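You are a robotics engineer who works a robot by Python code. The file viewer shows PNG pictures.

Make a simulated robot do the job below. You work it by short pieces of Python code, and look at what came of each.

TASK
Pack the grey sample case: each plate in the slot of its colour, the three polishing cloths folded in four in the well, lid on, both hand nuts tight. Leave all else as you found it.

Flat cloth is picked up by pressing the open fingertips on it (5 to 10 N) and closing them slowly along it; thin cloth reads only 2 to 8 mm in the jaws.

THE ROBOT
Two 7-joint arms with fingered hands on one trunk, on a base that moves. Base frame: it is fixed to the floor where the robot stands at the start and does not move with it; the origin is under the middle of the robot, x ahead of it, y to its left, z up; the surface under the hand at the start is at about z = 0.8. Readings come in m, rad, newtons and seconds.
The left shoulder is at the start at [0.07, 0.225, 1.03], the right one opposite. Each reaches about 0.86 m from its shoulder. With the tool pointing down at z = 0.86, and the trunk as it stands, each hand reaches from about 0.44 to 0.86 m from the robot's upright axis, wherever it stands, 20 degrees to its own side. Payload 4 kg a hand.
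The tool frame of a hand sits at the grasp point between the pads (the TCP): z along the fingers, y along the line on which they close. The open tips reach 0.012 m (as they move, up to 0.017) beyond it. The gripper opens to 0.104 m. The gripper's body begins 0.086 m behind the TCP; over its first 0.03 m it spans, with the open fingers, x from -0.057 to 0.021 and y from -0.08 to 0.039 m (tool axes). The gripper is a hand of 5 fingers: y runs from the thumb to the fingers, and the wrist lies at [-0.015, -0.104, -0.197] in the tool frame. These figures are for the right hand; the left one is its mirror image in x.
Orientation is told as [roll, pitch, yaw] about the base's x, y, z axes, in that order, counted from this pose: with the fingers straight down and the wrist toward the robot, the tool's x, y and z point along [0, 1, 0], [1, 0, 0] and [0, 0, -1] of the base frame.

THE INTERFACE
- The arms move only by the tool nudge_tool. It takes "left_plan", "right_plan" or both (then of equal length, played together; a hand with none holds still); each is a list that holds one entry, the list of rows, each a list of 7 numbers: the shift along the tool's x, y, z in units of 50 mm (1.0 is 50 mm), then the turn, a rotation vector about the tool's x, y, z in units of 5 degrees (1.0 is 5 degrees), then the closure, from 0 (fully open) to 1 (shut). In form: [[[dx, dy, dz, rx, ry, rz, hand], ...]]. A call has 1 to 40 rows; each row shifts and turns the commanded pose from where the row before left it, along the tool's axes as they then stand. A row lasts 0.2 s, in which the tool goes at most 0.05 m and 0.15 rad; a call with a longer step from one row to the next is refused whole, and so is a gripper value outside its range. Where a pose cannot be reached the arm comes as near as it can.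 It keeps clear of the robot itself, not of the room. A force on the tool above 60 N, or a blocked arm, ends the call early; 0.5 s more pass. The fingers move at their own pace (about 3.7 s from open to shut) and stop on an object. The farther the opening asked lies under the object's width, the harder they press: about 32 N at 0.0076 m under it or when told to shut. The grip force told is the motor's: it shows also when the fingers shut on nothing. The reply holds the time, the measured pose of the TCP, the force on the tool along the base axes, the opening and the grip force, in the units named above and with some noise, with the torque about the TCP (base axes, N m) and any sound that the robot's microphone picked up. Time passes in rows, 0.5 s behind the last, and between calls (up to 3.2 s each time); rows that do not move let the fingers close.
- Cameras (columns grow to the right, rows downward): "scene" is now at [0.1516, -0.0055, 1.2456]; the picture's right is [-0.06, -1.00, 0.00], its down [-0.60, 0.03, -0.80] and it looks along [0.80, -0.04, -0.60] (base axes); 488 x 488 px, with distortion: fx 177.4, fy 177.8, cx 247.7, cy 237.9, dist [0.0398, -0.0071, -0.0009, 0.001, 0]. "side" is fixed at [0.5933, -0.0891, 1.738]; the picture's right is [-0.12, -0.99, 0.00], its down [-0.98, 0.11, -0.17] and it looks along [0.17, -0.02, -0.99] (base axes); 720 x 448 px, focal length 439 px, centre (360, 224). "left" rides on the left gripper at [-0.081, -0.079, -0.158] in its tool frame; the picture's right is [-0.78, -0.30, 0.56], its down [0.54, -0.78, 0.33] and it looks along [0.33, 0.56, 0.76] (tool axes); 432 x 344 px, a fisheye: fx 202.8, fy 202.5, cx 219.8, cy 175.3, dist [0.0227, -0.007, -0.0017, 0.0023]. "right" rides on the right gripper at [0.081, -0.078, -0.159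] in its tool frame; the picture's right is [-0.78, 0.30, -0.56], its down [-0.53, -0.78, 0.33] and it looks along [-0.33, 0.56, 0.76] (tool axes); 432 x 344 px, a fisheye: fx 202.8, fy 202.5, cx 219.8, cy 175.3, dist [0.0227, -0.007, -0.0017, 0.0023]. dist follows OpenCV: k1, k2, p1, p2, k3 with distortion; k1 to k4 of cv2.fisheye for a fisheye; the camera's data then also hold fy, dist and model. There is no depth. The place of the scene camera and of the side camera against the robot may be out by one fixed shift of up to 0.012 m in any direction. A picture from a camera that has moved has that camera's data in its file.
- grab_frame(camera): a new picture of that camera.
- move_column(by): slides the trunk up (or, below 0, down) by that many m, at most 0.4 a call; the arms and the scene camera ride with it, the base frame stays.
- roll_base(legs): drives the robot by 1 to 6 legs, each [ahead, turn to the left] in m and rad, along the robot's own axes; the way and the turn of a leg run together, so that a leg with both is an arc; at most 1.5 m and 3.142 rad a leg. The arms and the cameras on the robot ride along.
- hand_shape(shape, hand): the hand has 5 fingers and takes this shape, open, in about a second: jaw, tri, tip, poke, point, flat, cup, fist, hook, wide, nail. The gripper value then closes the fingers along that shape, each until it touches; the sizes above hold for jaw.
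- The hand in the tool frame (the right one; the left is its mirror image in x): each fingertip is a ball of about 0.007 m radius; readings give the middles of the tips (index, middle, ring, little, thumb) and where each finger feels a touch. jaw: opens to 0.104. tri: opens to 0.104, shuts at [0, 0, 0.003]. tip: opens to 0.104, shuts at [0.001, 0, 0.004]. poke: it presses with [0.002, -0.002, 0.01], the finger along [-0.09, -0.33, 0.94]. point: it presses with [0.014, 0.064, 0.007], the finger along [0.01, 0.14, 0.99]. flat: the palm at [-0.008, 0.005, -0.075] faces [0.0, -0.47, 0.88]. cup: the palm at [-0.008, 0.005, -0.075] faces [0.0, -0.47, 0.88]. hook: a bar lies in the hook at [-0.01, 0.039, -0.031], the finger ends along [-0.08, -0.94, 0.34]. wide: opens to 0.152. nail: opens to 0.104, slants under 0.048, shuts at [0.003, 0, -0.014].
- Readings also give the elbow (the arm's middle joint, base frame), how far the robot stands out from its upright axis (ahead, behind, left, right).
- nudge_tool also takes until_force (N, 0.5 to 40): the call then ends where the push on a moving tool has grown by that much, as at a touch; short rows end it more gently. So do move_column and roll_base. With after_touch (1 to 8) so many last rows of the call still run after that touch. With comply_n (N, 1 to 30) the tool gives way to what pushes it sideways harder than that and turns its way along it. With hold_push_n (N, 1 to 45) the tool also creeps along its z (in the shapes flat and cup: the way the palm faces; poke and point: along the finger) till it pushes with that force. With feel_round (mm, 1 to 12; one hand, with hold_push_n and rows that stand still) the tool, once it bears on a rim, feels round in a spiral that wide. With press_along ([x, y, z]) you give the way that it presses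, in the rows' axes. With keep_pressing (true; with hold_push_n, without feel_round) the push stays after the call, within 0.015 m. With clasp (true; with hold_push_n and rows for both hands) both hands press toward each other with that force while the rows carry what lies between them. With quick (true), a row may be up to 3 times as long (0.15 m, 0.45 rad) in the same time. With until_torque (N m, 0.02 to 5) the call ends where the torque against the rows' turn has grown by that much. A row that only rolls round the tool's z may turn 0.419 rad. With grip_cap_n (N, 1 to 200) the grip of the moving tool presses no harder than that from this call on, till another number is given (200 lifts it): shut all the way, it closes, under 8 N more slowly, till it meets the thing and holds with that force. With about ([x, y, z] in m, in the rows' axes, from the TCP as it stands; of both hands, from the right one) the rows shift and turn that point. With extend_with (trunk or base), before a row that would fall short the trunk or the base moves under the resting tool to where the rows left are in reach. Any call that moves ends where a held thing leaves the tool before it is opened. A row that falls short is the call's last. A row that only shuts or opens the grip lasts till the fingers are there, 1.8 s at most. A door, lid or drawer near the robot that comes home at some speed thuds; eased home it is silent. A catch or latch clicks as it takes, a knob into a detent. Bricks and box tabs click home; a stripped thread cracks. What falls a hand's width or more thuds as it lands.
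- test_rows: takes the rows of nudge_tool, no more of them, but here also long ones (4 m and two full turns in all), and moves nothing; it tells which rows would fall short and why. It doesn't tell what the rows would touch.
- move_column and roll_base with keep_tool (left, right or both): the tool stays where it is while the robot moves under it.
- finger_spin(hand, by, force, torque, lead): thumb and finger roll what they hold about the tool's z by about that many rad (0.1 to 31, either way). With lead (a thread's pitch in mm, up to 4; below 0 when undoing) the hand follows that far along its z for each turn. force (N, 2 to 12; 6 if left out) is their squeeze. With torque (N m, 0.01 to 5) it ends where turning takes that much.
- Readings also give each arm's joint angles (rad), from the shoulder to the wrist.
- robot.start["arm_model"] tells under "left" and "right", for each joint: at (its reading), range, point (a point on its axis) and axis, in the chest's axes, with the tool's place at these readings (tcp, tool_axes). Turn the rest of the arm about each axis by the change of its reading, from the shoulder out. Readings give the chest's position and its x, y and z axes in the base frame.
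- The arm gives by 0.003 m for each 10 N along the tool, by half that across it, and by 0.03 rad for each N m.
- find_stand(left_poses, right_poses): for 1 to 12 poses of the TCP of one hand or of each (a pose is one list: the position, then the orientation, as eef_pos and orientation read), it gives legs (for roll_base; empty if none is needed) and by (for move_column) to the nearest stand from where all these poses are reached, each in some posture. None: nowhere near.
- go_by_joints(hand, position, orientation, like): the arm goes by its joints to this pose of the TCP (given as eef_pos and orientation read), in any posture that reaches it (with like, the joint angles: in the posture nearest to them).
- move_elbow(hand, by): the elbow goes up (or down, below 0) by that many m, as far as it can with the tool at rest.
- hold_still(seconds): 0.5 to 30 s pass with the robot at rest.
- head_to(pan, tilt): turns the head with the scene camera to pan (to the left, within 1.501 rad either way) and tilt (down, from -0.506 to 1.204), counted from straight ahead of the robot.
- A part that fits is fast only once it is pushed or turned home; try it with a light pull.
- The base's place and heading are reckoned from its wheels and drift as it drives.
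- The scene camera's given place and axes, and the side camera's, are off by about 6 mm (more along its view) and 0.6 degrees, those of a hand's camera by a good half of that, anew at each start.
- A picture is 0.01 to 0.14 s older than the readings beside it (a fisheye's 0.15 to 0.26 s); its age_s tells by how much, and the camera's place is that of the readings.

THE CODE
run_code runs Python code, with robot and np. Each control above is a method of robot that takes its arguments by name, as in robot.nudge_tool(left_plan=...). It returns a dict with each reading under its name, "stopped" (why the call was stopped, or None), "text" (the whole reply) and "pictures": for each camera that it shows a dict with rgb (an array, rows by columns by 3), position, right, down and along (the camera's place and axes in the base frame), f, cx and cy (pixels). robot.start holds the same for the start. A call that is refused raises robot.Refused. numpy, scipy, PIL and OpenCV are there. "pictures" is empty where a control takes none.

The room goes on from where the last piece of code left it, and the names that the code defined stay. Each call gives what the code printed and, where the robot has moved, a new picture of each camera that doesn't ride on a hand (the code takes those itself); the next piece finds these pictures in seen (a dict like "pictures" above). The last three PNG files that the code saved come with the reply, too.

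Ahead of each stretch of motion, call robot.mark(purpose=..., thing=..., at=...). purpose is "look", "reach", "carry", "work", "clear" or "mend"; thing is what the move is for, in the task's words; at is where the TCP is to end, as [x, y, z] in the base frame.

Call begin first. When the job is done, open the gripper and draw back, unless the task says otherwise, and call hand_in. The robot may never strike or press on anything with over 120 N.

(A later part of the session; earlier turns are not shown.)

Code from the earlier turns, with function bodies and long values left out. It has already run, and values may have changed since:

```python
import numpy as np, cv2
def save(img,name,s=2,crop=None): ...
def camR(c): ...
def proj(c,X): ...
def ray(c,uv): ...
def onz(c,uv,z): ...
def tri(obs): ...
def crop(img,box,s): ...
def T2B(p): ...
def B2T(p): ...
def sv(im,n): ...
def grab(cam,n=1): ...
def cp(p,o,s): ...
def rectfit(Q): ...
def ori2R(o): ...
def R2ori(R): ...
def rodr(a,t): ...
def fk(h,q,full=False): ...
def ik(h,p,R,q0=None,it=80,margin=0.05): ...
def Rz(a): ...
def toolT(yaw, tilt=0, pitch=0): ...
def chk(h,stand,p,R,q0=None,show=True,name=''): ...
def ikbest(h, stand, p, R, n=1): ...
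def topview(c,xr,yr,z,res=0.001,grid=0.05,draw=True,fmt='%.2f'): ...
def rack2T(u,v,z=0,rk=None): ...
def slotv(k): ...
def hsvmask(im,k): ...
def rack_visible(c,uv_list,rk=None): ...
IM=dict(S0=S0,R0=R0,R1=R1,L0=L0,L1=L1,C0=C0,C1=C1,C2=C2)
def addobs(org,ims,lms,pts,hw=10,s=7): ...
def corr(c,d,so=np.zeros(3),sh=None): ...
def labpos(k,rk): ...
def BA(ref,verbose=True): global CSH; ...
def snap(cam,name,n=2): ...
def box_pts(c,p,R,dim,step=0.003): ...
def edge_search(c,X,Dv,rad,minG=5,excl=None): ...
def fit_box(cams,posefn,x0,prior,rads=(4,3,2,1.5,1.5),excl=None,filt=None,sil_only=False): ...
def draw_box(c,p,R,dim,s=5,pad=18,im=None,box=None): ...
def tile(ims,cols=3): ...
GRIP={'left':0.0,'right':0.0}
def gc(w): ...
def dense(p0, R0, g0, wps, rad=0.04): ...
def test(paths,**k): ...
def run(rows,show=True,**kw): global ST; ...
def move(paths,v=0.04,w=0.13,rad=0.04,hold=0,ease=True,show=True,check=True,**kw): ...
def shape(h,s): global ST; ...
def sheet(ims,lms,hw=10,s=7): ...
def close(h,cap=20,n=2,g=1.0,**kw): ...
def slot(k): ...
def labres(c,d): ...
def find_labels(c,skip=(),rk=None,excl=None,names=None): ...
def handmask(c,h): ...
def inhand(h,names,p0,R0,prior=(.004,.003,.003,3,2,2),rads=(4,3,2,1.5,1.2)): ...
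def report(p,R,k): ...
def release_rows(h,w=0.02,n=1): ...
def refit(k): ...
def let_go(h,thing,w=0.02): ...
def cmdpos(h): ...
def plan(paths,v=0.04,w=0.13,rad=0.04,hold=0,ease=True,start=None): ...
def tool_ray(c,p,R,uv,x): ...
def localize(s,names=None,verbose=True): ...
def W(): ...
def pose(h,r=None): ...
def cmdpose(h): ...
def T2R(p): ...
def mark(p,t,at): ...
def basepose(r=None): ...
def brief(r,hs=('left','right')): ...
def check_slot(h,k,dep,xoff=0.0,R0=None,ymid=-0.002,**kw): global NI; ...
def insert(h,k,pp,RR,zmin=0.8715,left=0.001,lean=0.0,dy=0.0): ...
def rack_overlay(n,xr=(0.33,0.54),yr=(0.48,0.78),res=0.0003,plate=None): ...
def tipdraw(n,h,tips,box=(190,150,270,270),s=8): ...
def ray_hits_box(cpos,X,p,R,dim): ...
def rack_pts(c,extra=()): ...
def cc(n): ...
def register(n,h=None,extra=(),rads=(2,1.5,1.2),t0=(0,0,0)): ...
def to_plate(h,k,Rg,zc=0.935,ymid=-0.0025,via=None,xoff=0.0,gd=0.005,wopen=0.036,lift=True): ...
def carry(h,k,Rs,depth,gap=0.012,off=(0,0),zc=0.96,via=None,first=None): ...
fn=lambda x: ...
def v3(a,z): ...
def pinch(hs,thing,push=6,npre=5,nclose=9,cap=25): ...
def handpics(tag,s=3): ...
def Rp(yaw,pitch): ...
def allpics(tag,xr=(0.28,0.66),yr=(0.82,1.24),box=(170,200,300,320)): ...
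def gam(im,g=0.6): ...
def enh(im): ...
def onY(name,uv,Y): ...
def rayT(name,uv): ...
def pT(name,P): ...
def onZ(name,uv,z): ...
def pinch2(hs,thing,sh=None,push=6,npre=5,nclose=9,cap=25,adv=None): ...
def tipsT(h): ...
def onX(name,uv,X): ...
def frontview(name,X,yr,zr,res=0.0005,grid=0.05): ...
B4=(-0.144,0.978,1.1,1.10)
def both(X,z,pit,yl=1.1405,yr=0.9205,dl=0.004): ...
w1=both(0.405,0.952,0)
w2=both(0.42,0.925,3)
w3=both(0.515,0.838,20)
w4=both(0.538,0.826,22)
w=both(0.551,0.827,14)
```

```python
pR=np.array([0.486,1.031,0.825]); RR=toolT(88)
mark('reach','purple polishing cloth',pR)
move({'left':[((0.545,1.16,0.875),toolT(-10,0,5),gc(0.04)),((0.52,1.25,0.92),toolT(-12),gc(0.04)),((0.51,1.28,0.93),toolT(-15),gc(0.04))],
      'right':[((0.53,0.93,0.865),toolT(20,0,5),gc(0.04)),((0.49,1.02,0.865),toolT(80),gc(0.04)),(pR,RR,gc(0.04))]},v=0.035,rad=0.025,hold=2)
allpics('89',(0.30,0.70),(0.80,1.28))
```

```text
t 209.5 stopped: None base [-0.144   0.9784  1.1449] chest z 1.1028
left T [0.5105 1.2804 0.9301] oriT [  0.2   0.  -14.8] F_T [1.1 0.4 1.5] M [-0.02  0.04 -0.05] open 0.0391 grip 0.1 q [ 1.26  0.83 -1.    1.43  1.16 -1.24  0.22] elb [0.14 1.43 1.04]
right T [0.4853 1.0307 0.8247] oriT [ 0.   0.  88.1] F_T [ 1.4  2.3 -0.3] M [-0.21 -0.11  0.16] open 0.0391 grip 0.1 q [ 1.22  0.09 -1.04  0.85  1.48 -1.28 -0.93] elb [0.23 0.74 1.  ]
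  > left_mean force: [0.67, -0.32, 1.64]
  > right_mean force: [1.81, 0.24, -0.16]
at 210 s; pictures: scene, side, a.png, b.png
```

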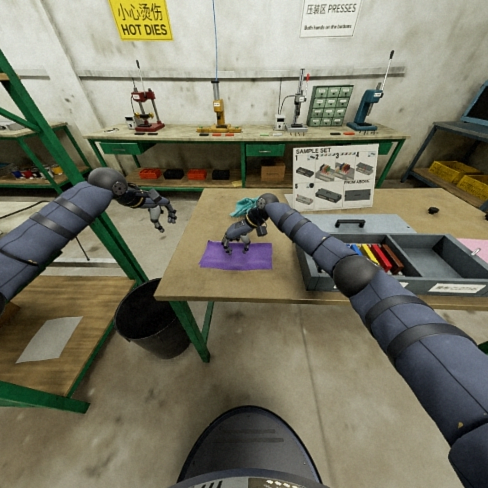

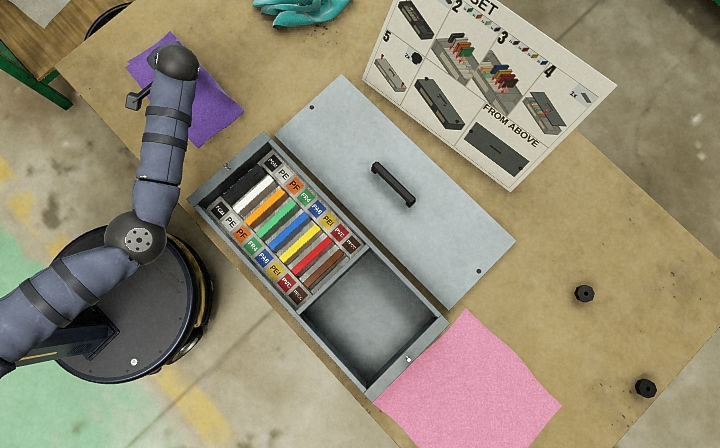

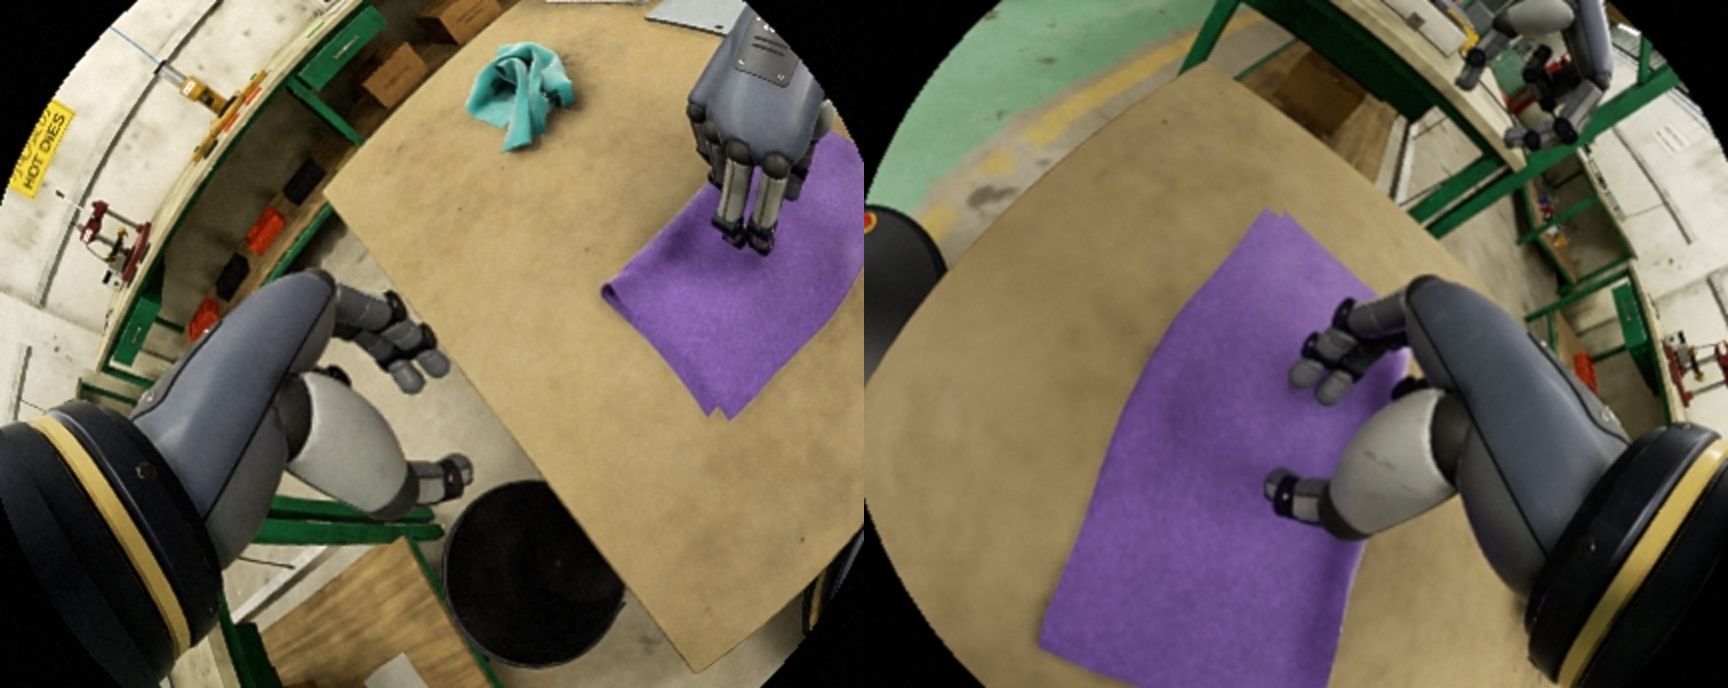

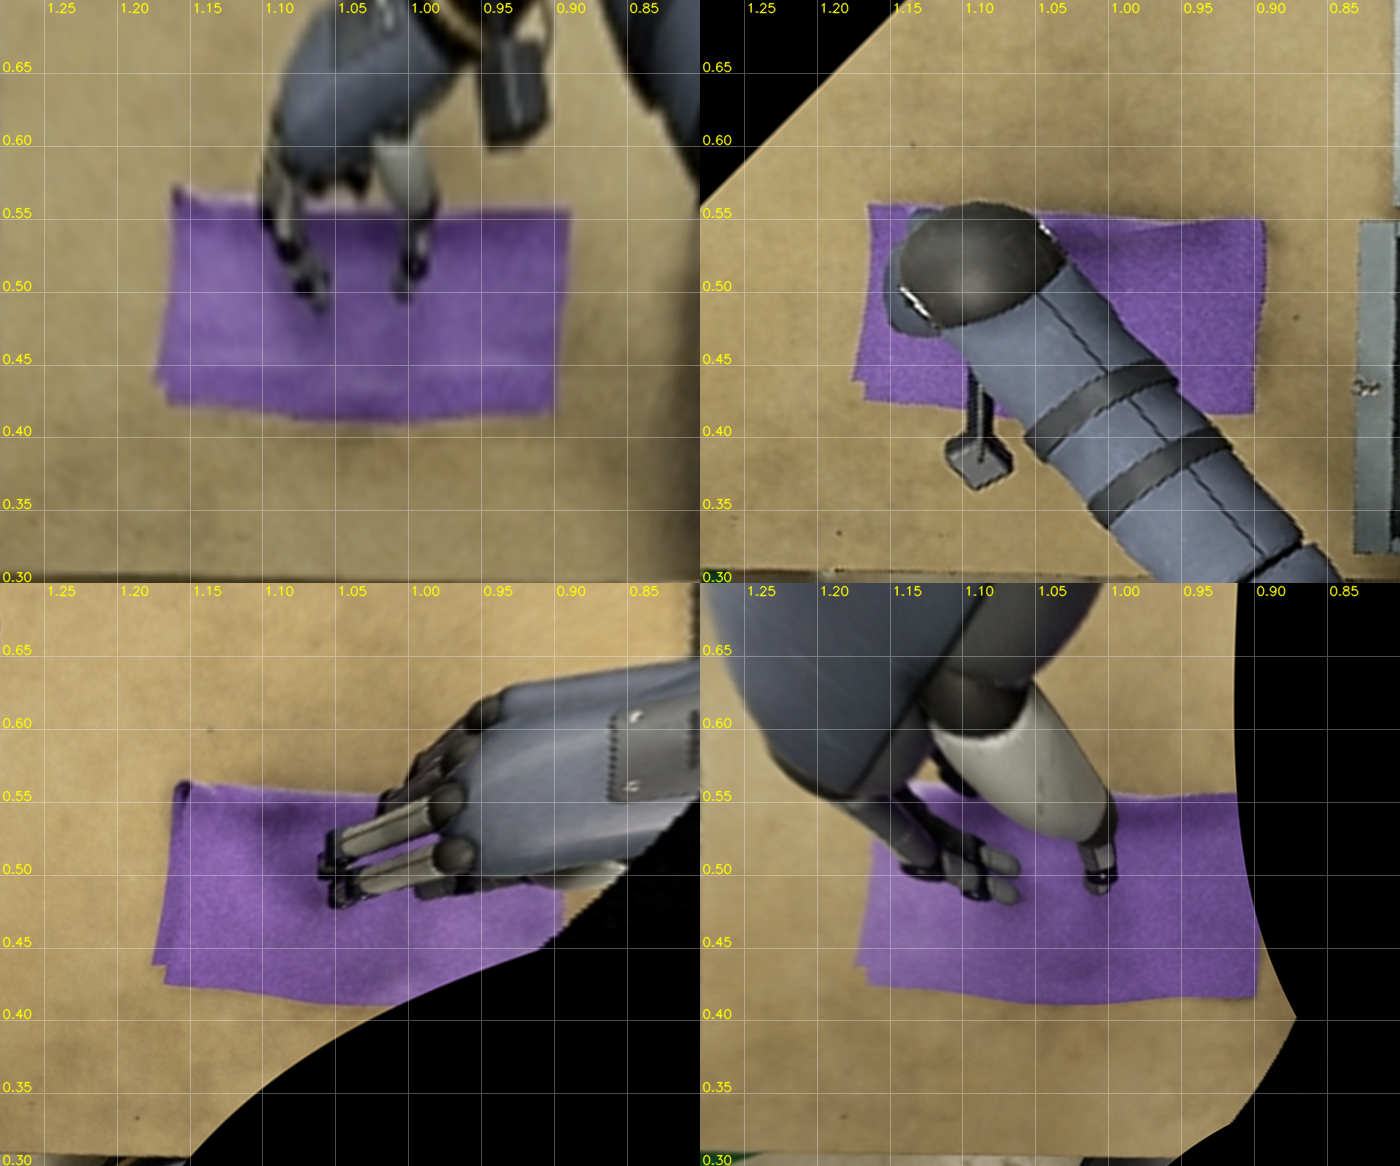

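```python
def pinch3(hs,thing,sh=None,push=7,npre=5,nclose=9,cap=25):
    rows={}
    for h in hs:
        g0=GRIP[h]; R=cmdpose(h)[1]; s=np.zeros(3) if not sh or h not in sh else R.T@np.array(sh[h],float)/0.05
        rows[h]=[[*map(float,s),0,0,0,g0]]+[[0,0,0,0,0,0,g0]]*(npre-1)+[[0,0,0,0,0,0,1.0]]*nclose
    q=pose(hs[-1])[0]; q[2]=0.813
    mark('work',thing,q); run(rows,hold_push_n=push,grip_cap_n=cap)
    for h in hs: print(h,tipsT(h)[[0,1,4]].tolist())
pinch3(['right'],'purple polishing cloth',sh={'right':(0.003,0.002,-0.005)},push=8)
allpics('90',(0.30,0.70),(0.80,1.28))
```

```text
t 214.7 stopped: None base [-0.144   0.9784  1.1449] chest z 1.1028
right T [0.489  1.0333 0.8129] oriT [-0.3 -0.2 87.9] F_T [1.4 1.1 8.2] M [-0.12 -0.21  0.  ] open 0.0 grip 25.0 q [ 1.21  0.06 -1.03  0.8   1.48 -1.26 -0.97] elb [0.23 0.75 1.  ]
  > left_mean force: [0.76, -0.58, 0.99]
  > right_mean force: [0.79, 0.02, 7.23]
right [[0.4803, 1.0359, 0.8094], [0.4971, 1.0342, 0.8094], [0.4896, 1.0229, 0.8094]]
at 215 s; pictures: scene, side, a.png, b.png
```

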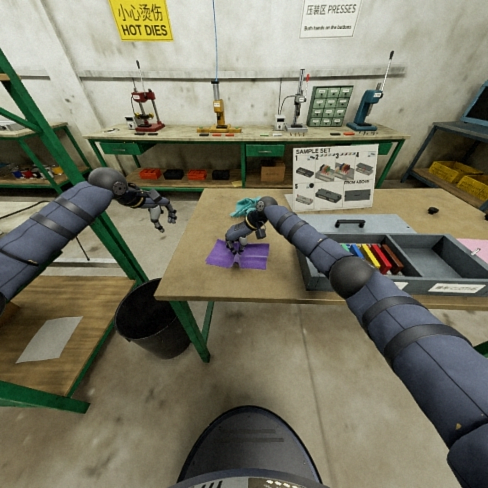

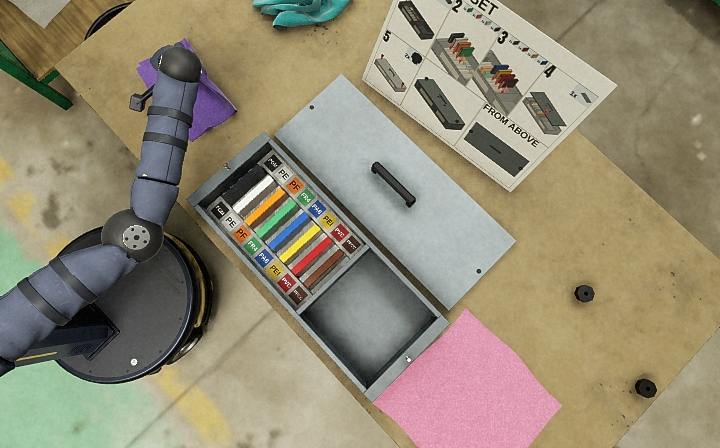

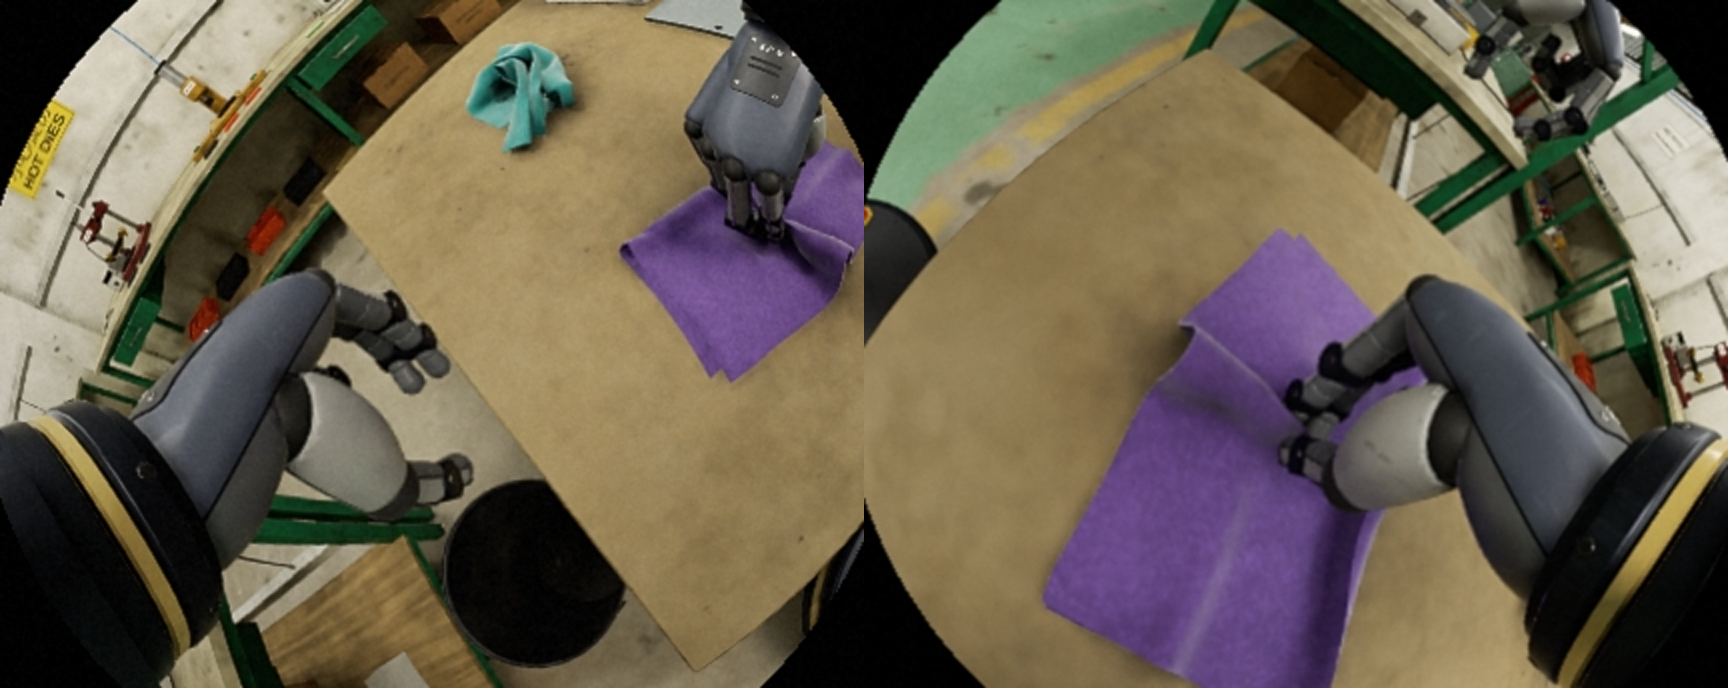

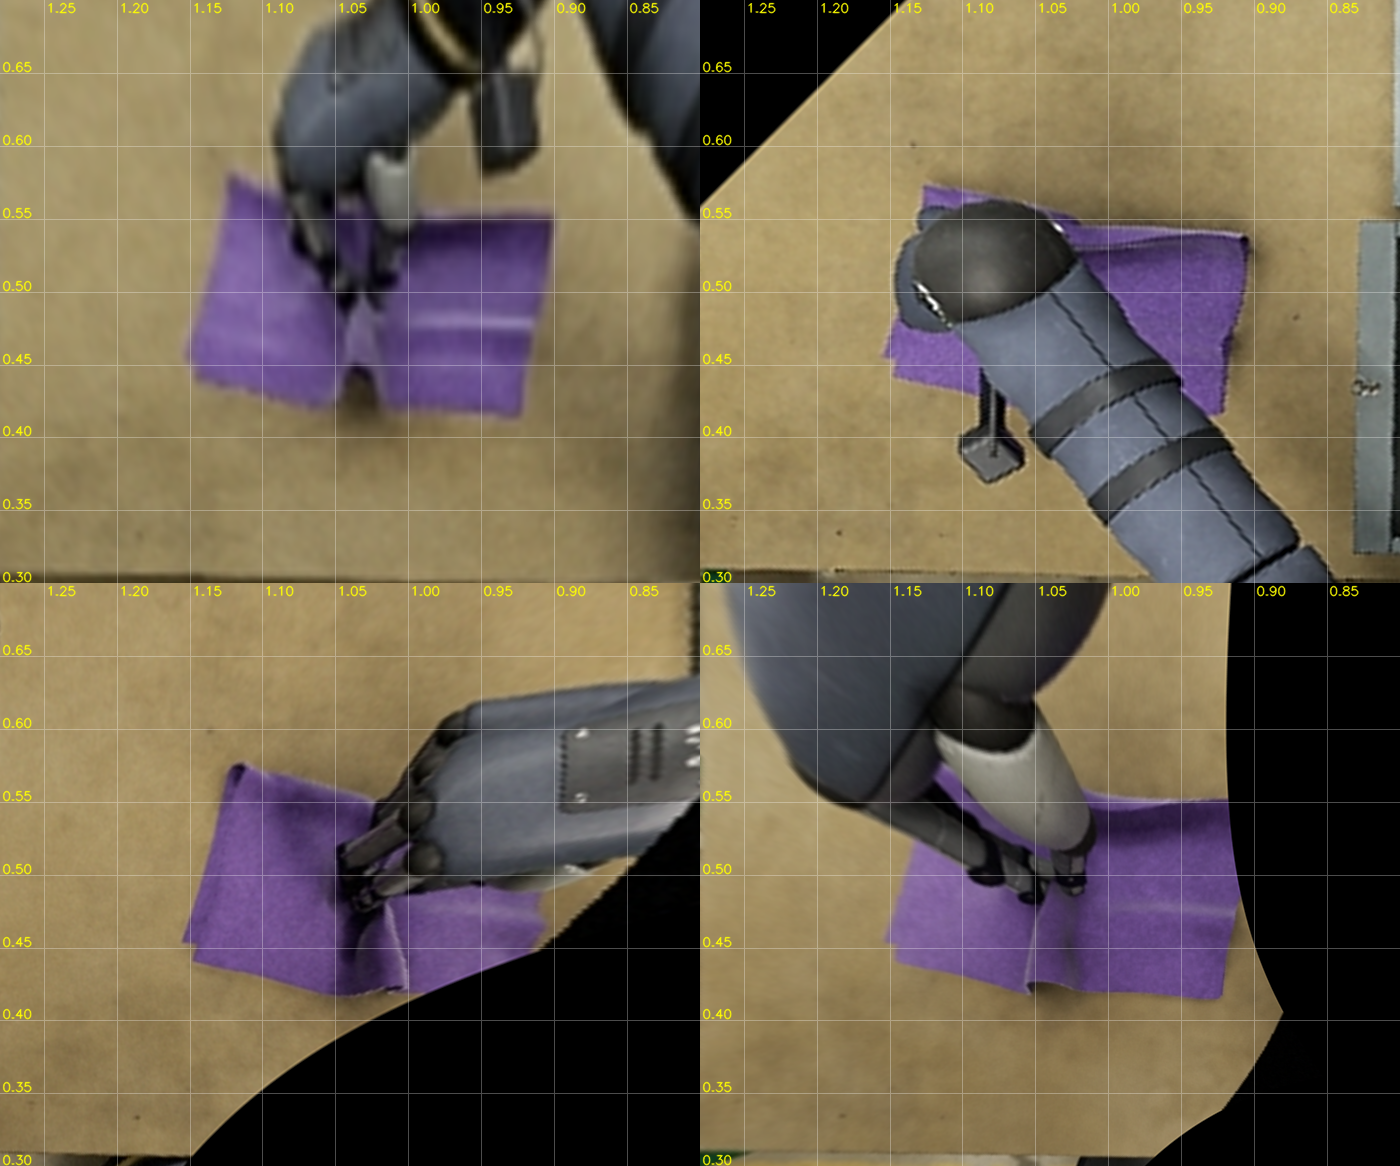

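```python
p1=np.array([0.488,1.033,0.90]); p2=np.array([0.47,1.00,1.00])
mark('carry','purple polishing cloth',p2)
move({'right':[(p1,toolT(88),None),(p2,toolT(70),None)]},v=0.022,hold=3)
allpics('91',(0.30,0.70),(0.80,1.28))
sv(crop(IM['C91']['rgb'],(180,170,320,290),7),'c.png')
```

```text
t 217.6 stopped: None base [-0.1441  0.9784  1.1449] chest z 1.1035
right T [0.4702 1.     1.0005] oriT [ 0.1  0.  70.2] F_T [-0.3  0.4 -1.8] M [ 0.21 -0.44 -0.14] open 0.0 grip 25.3 q [ 1.42  0.25 -0.97  1.21  1.43 -1.42 -0.34] elb [0.24 0.69 1.07]
  > left_mean force: [1.19, -0.52, 1.25]
  > right_mean force: [0.01, 0.46, -1.7]
at 218 s; pictures: scene, side, a.png, b.png, c.png
```

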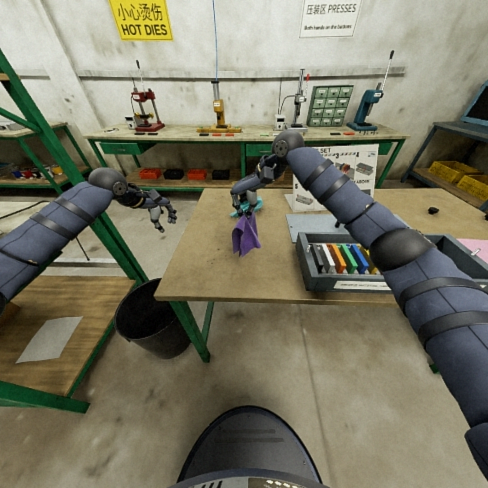

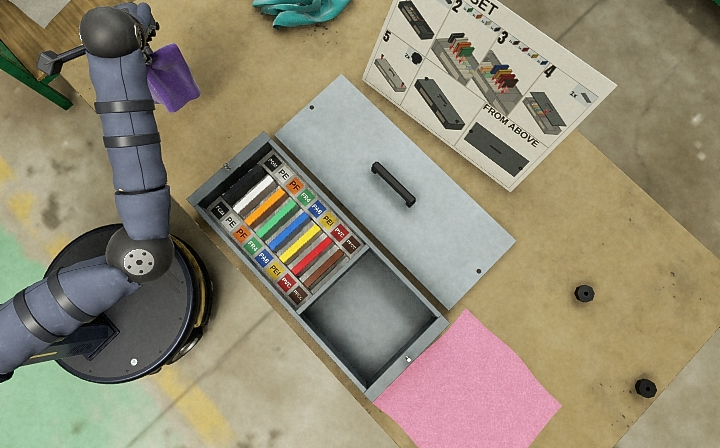

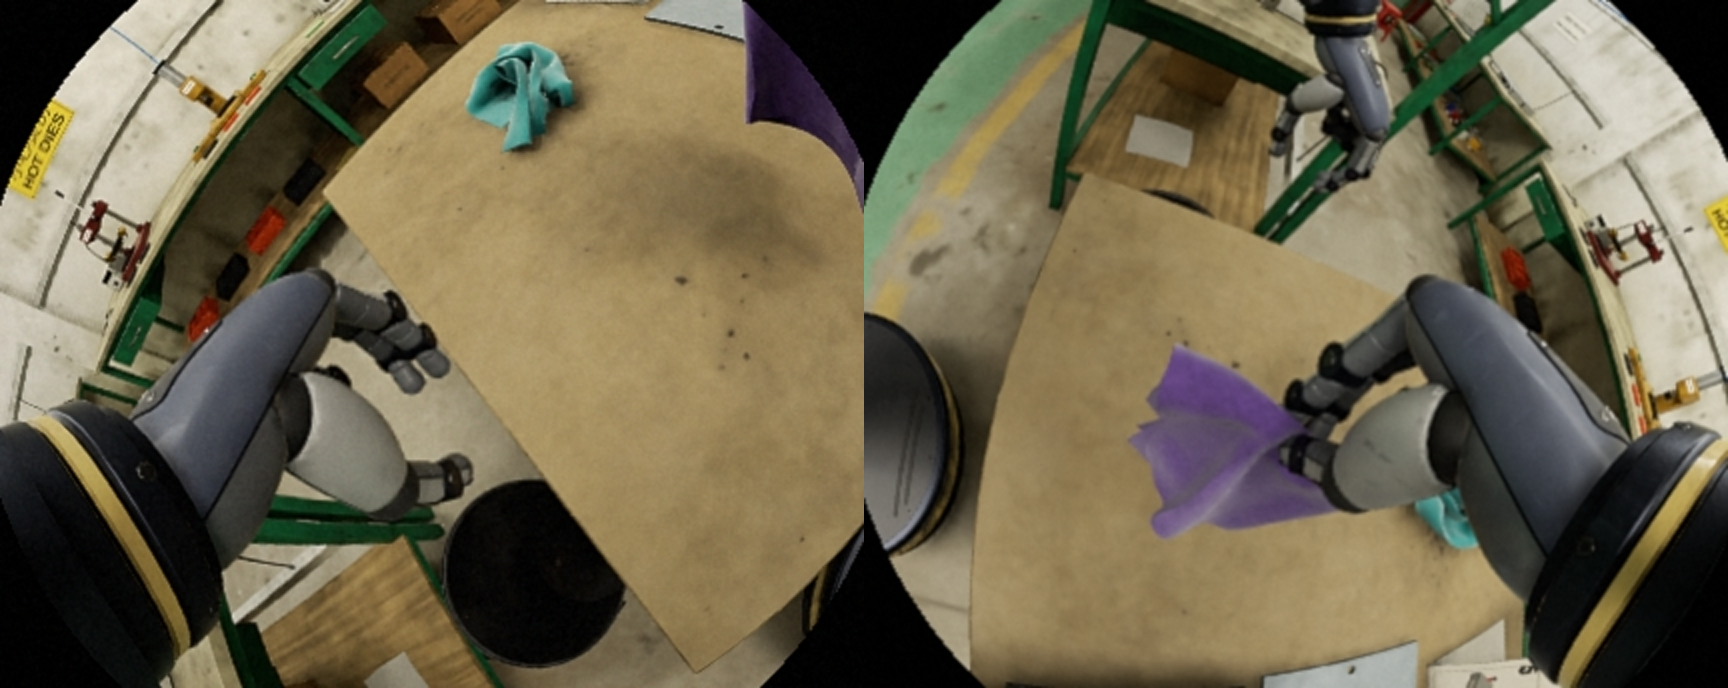

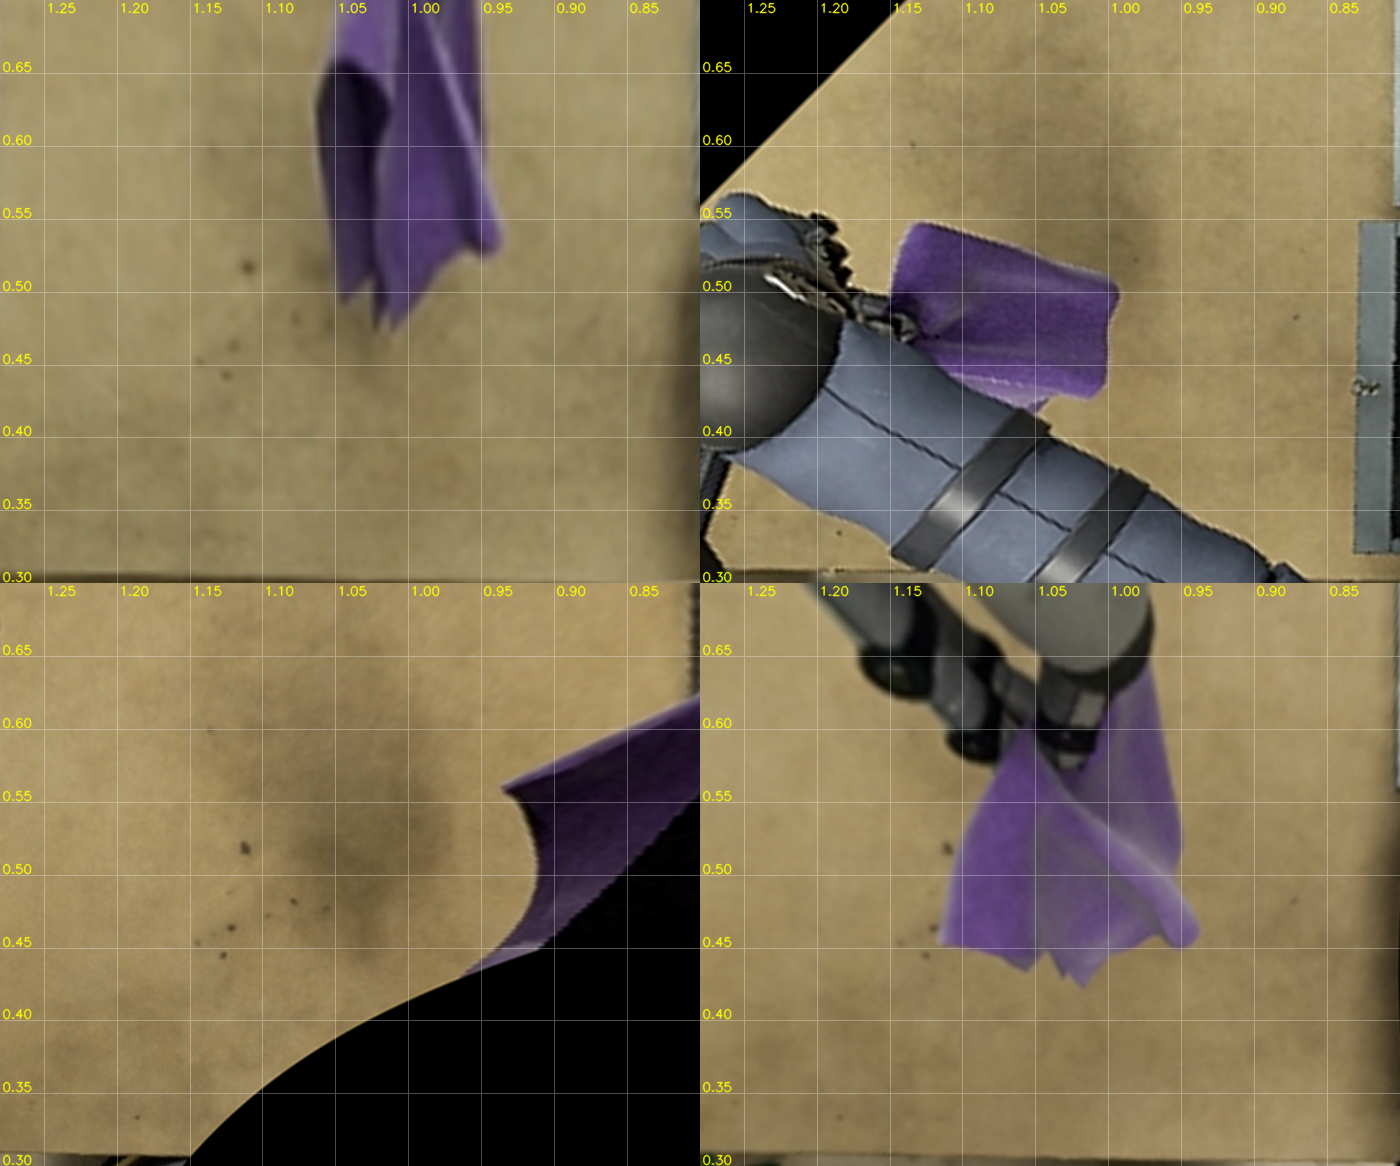

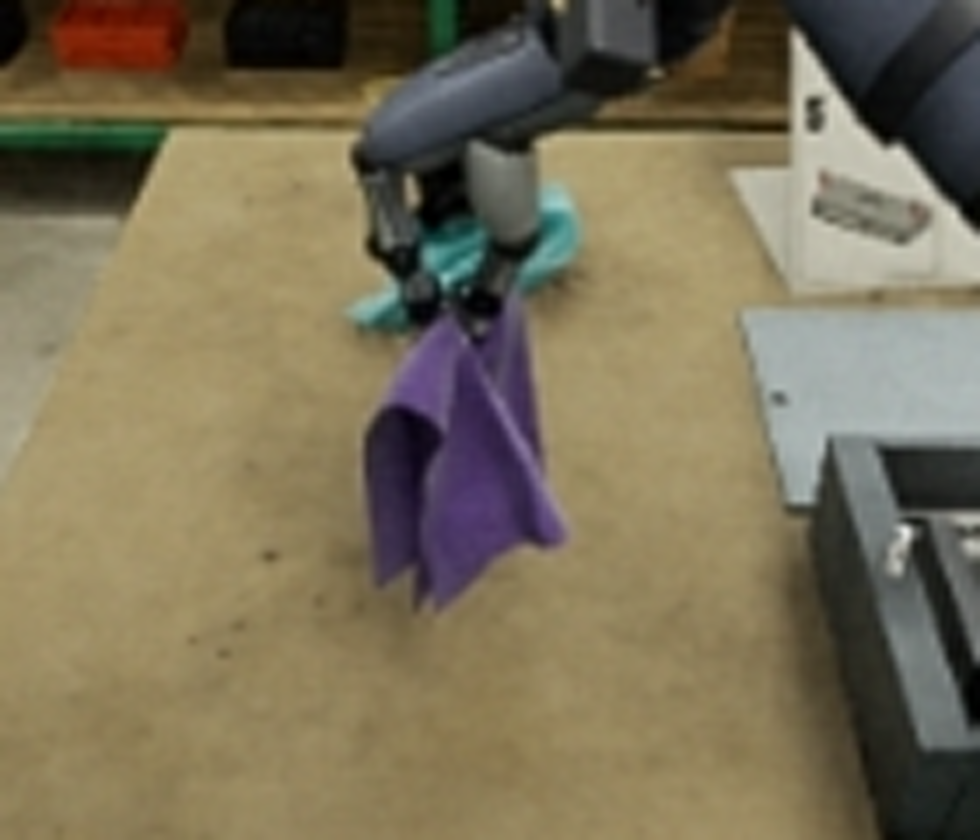

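```python
pw=np.array([0.378,0.372,0.975])
mark('carry','purple polishing cloth',pw)
path={'right':[((0.45,0.90,1.07),toolT(55),None),((0.385,0.40,1.07),toolT(3),None),((0.378,0.372,1.03),toolT(-1),None),(pw,toolT(-1),None)]}
move(path,v=0.04,rad=0.04,hold=3)
allpics('92',(0.26,0.60),(0.20,0.60))
```

```text
t 222.6 stopped: None base [-0.1441  0.9784  1.1449] chest z 1.1031
right T [0.378  0.3719 0.9755] oriT [ 0.   0.2 -0.9] F_T [ 1.2  1.7 -0.2] M [-0.16 -0.09 -0.04] open 0.0 grip 25.0 q [ 1.02  1.46 -0.72  1.31  1.53 -1.22 -0.17] elb [-0.03  0.42  1.09]
  > left_mean force: [1.21, -0.7, 1.85]
  > right_mean force: [1.76, 0.17, 0.21]
at 223 s; pictures: scene, side, a.png, b.png
```

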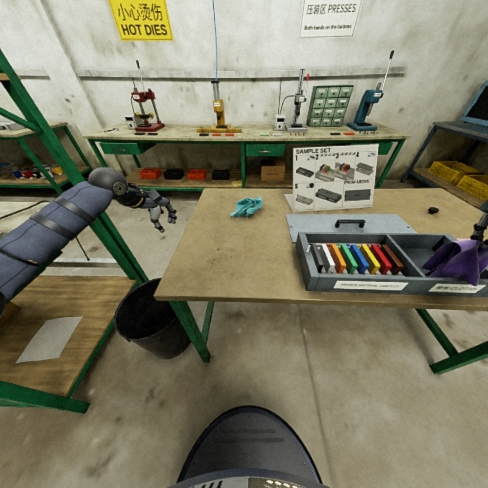

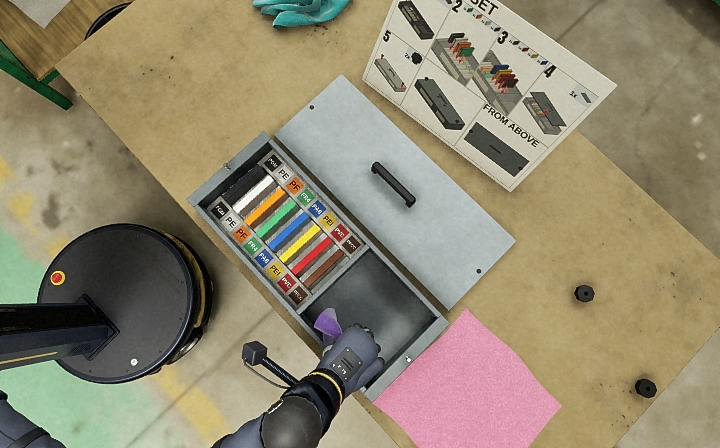

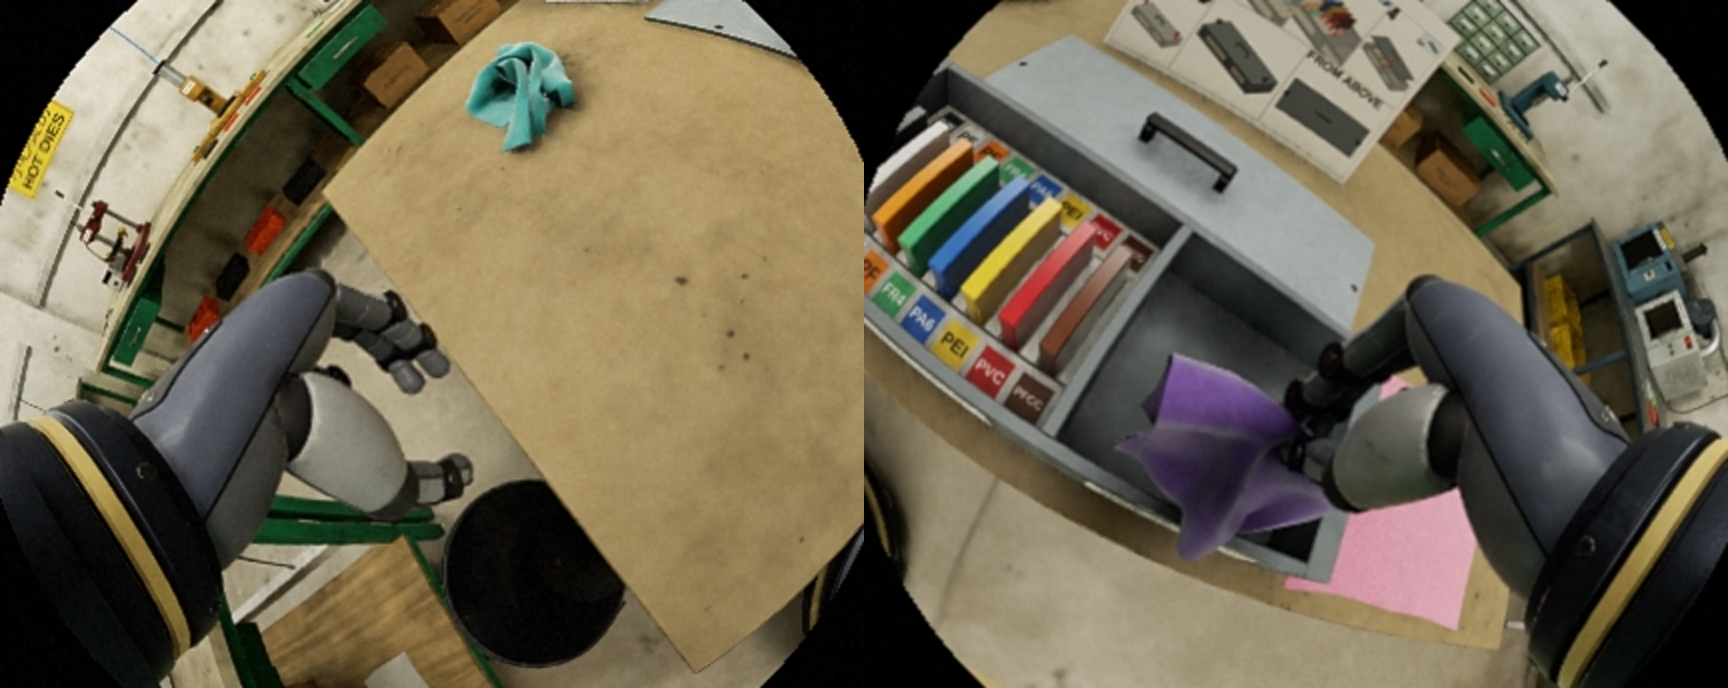

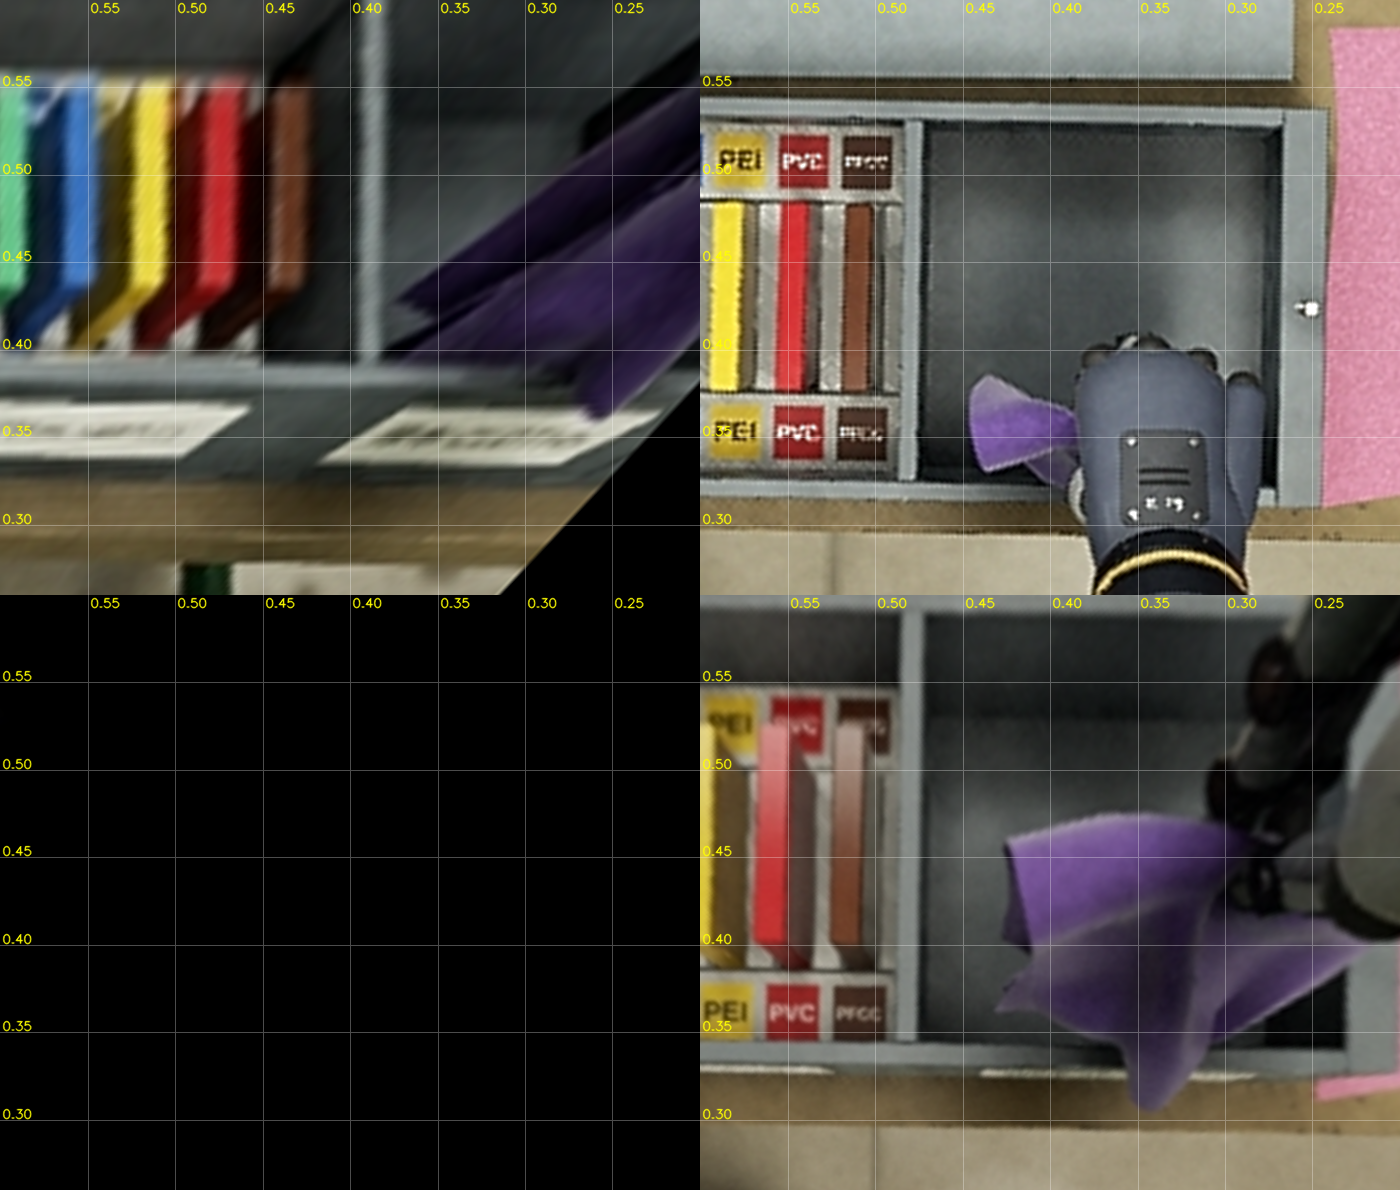

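```python
pw=np.array([0.483,0.372,0.836])
mark('carry','purple polishing cloth',pw)
path={'right':[((0.415,0.372,0.945),toolT(-1,0,-6),None),((0.468,0.372,0.872),toolT(-1,0,-18),None),(pw,toolT(-1,0,-22),None)]}
move(path,v=0.016,rad=0.02,hold=3)
def wellpics(tag):
    c=snap('right','R'+tag,3); snap('side','S'+tag,3)
    sv(np.hstack([gam(crop(c['rgb'],(40,60,400,344),3),0.75)[:840],gam(topview(cc('S'+tag),(0.28,0.58),(0.22,0.52),0.825,0.3/840,0.05),0.75)]),'a.png')
wellpics('93')
```

```text
t 226.1 stopped: None base [-0.1441  0.9784  1.1449] chest z 1.103
right T [0.4827 0.3724 0.8361] oriT [ -0.  -21.9  -0.9] F_T [0.5 0.8 0.9] M [-0.13 -0.02 -0.18] open 0.0 grip 24.6 q [ 0.73  1.27 -0.81  1.11  1.82 -0.44 -0.5 ] elb [0.01 0.44 1.03]
  > left_mean force: [1.75, -0.87, 1.76]
  > right_mean force: [1.07, 0.07, 0.91]
at 226 s; pictures: scene, side, a.png
```

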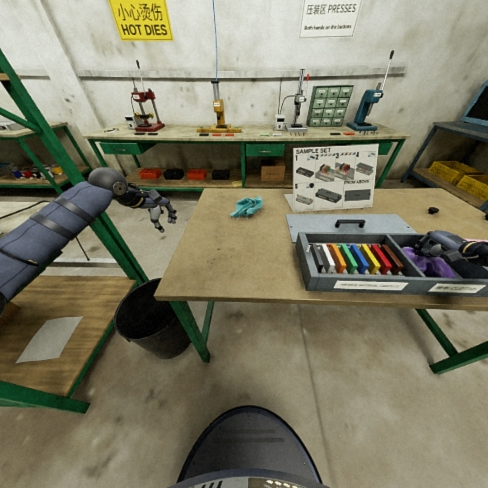

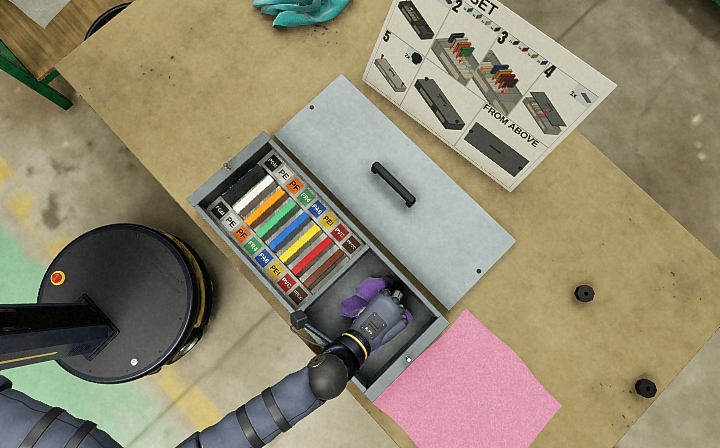

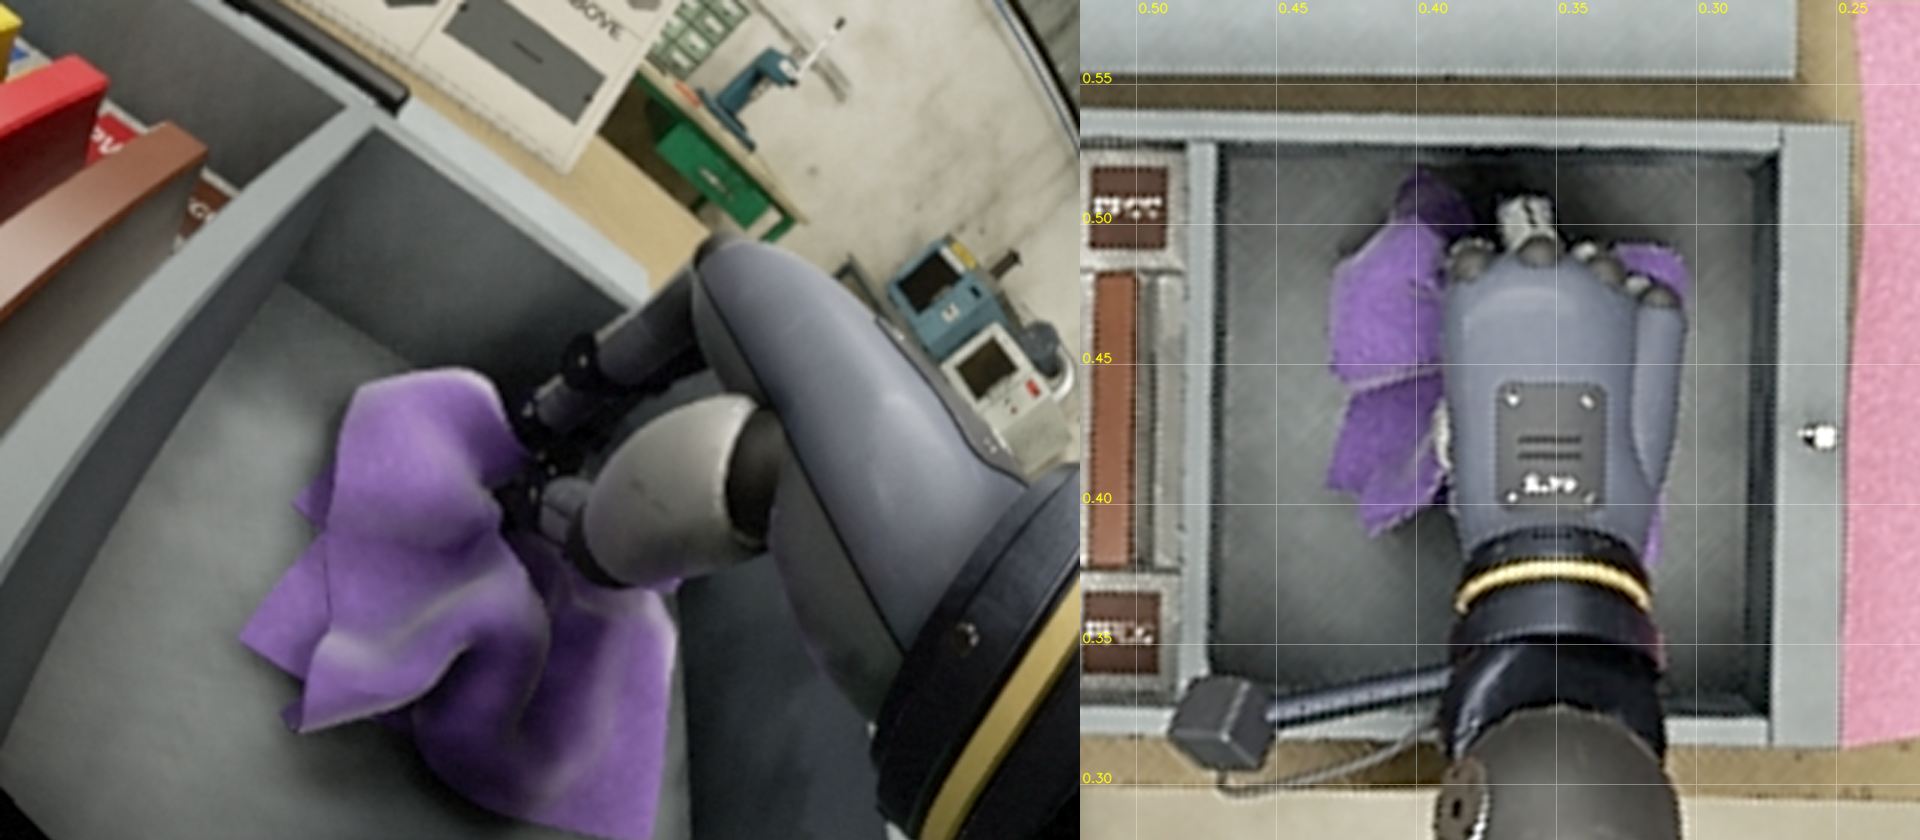

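```python
pw=np.array([0.44,0.385,0.94])
mark('clear','purple polishing cloth',pw)
path={'right':[((0.484,0.372,0.840),toolT(-1,0,-22),gc(0.022)),((0.468,0.374,0.885),toolT(-1,0,-18),gc(0.03)),(pw,toolT(-1,0,-10),gc(0.04))]}
rows=plan({'right':path['right'][:1]},v=0.002); r2=plan({'right':path['right']},v=0.025,rad=0.005)
g_=gc(0.022)
rows={'right':[[0,0,0,0,0,0,g_]]}
run(rows,show=False)
move({'right':path['right'][1:]},v=0.025,hold=2)
wellpics('94')
```

```text
t 229.4 stopped: None base [-0.1441  0.9784  1.1449] chest z 1.103
right T [0.4398 0.3844 0.9402] oriT [-0.2 -9.8 -1. ] F_T [ 0.1  1.3 -0.1] M [-0.04 -0.25 -0.05] open 0.0379 grip 0.1 q [ 0.98  1.39 -0.8   1.28  1.53 -0.91 -0.15] elb [-0.01  0.43  1.07]
  > left_mean force: [1.39, -1.48, 1.93]
  > right_mean force: [1.12, 0.91, -0.46]
at 229 s; pictures: scene, side, a.png
```

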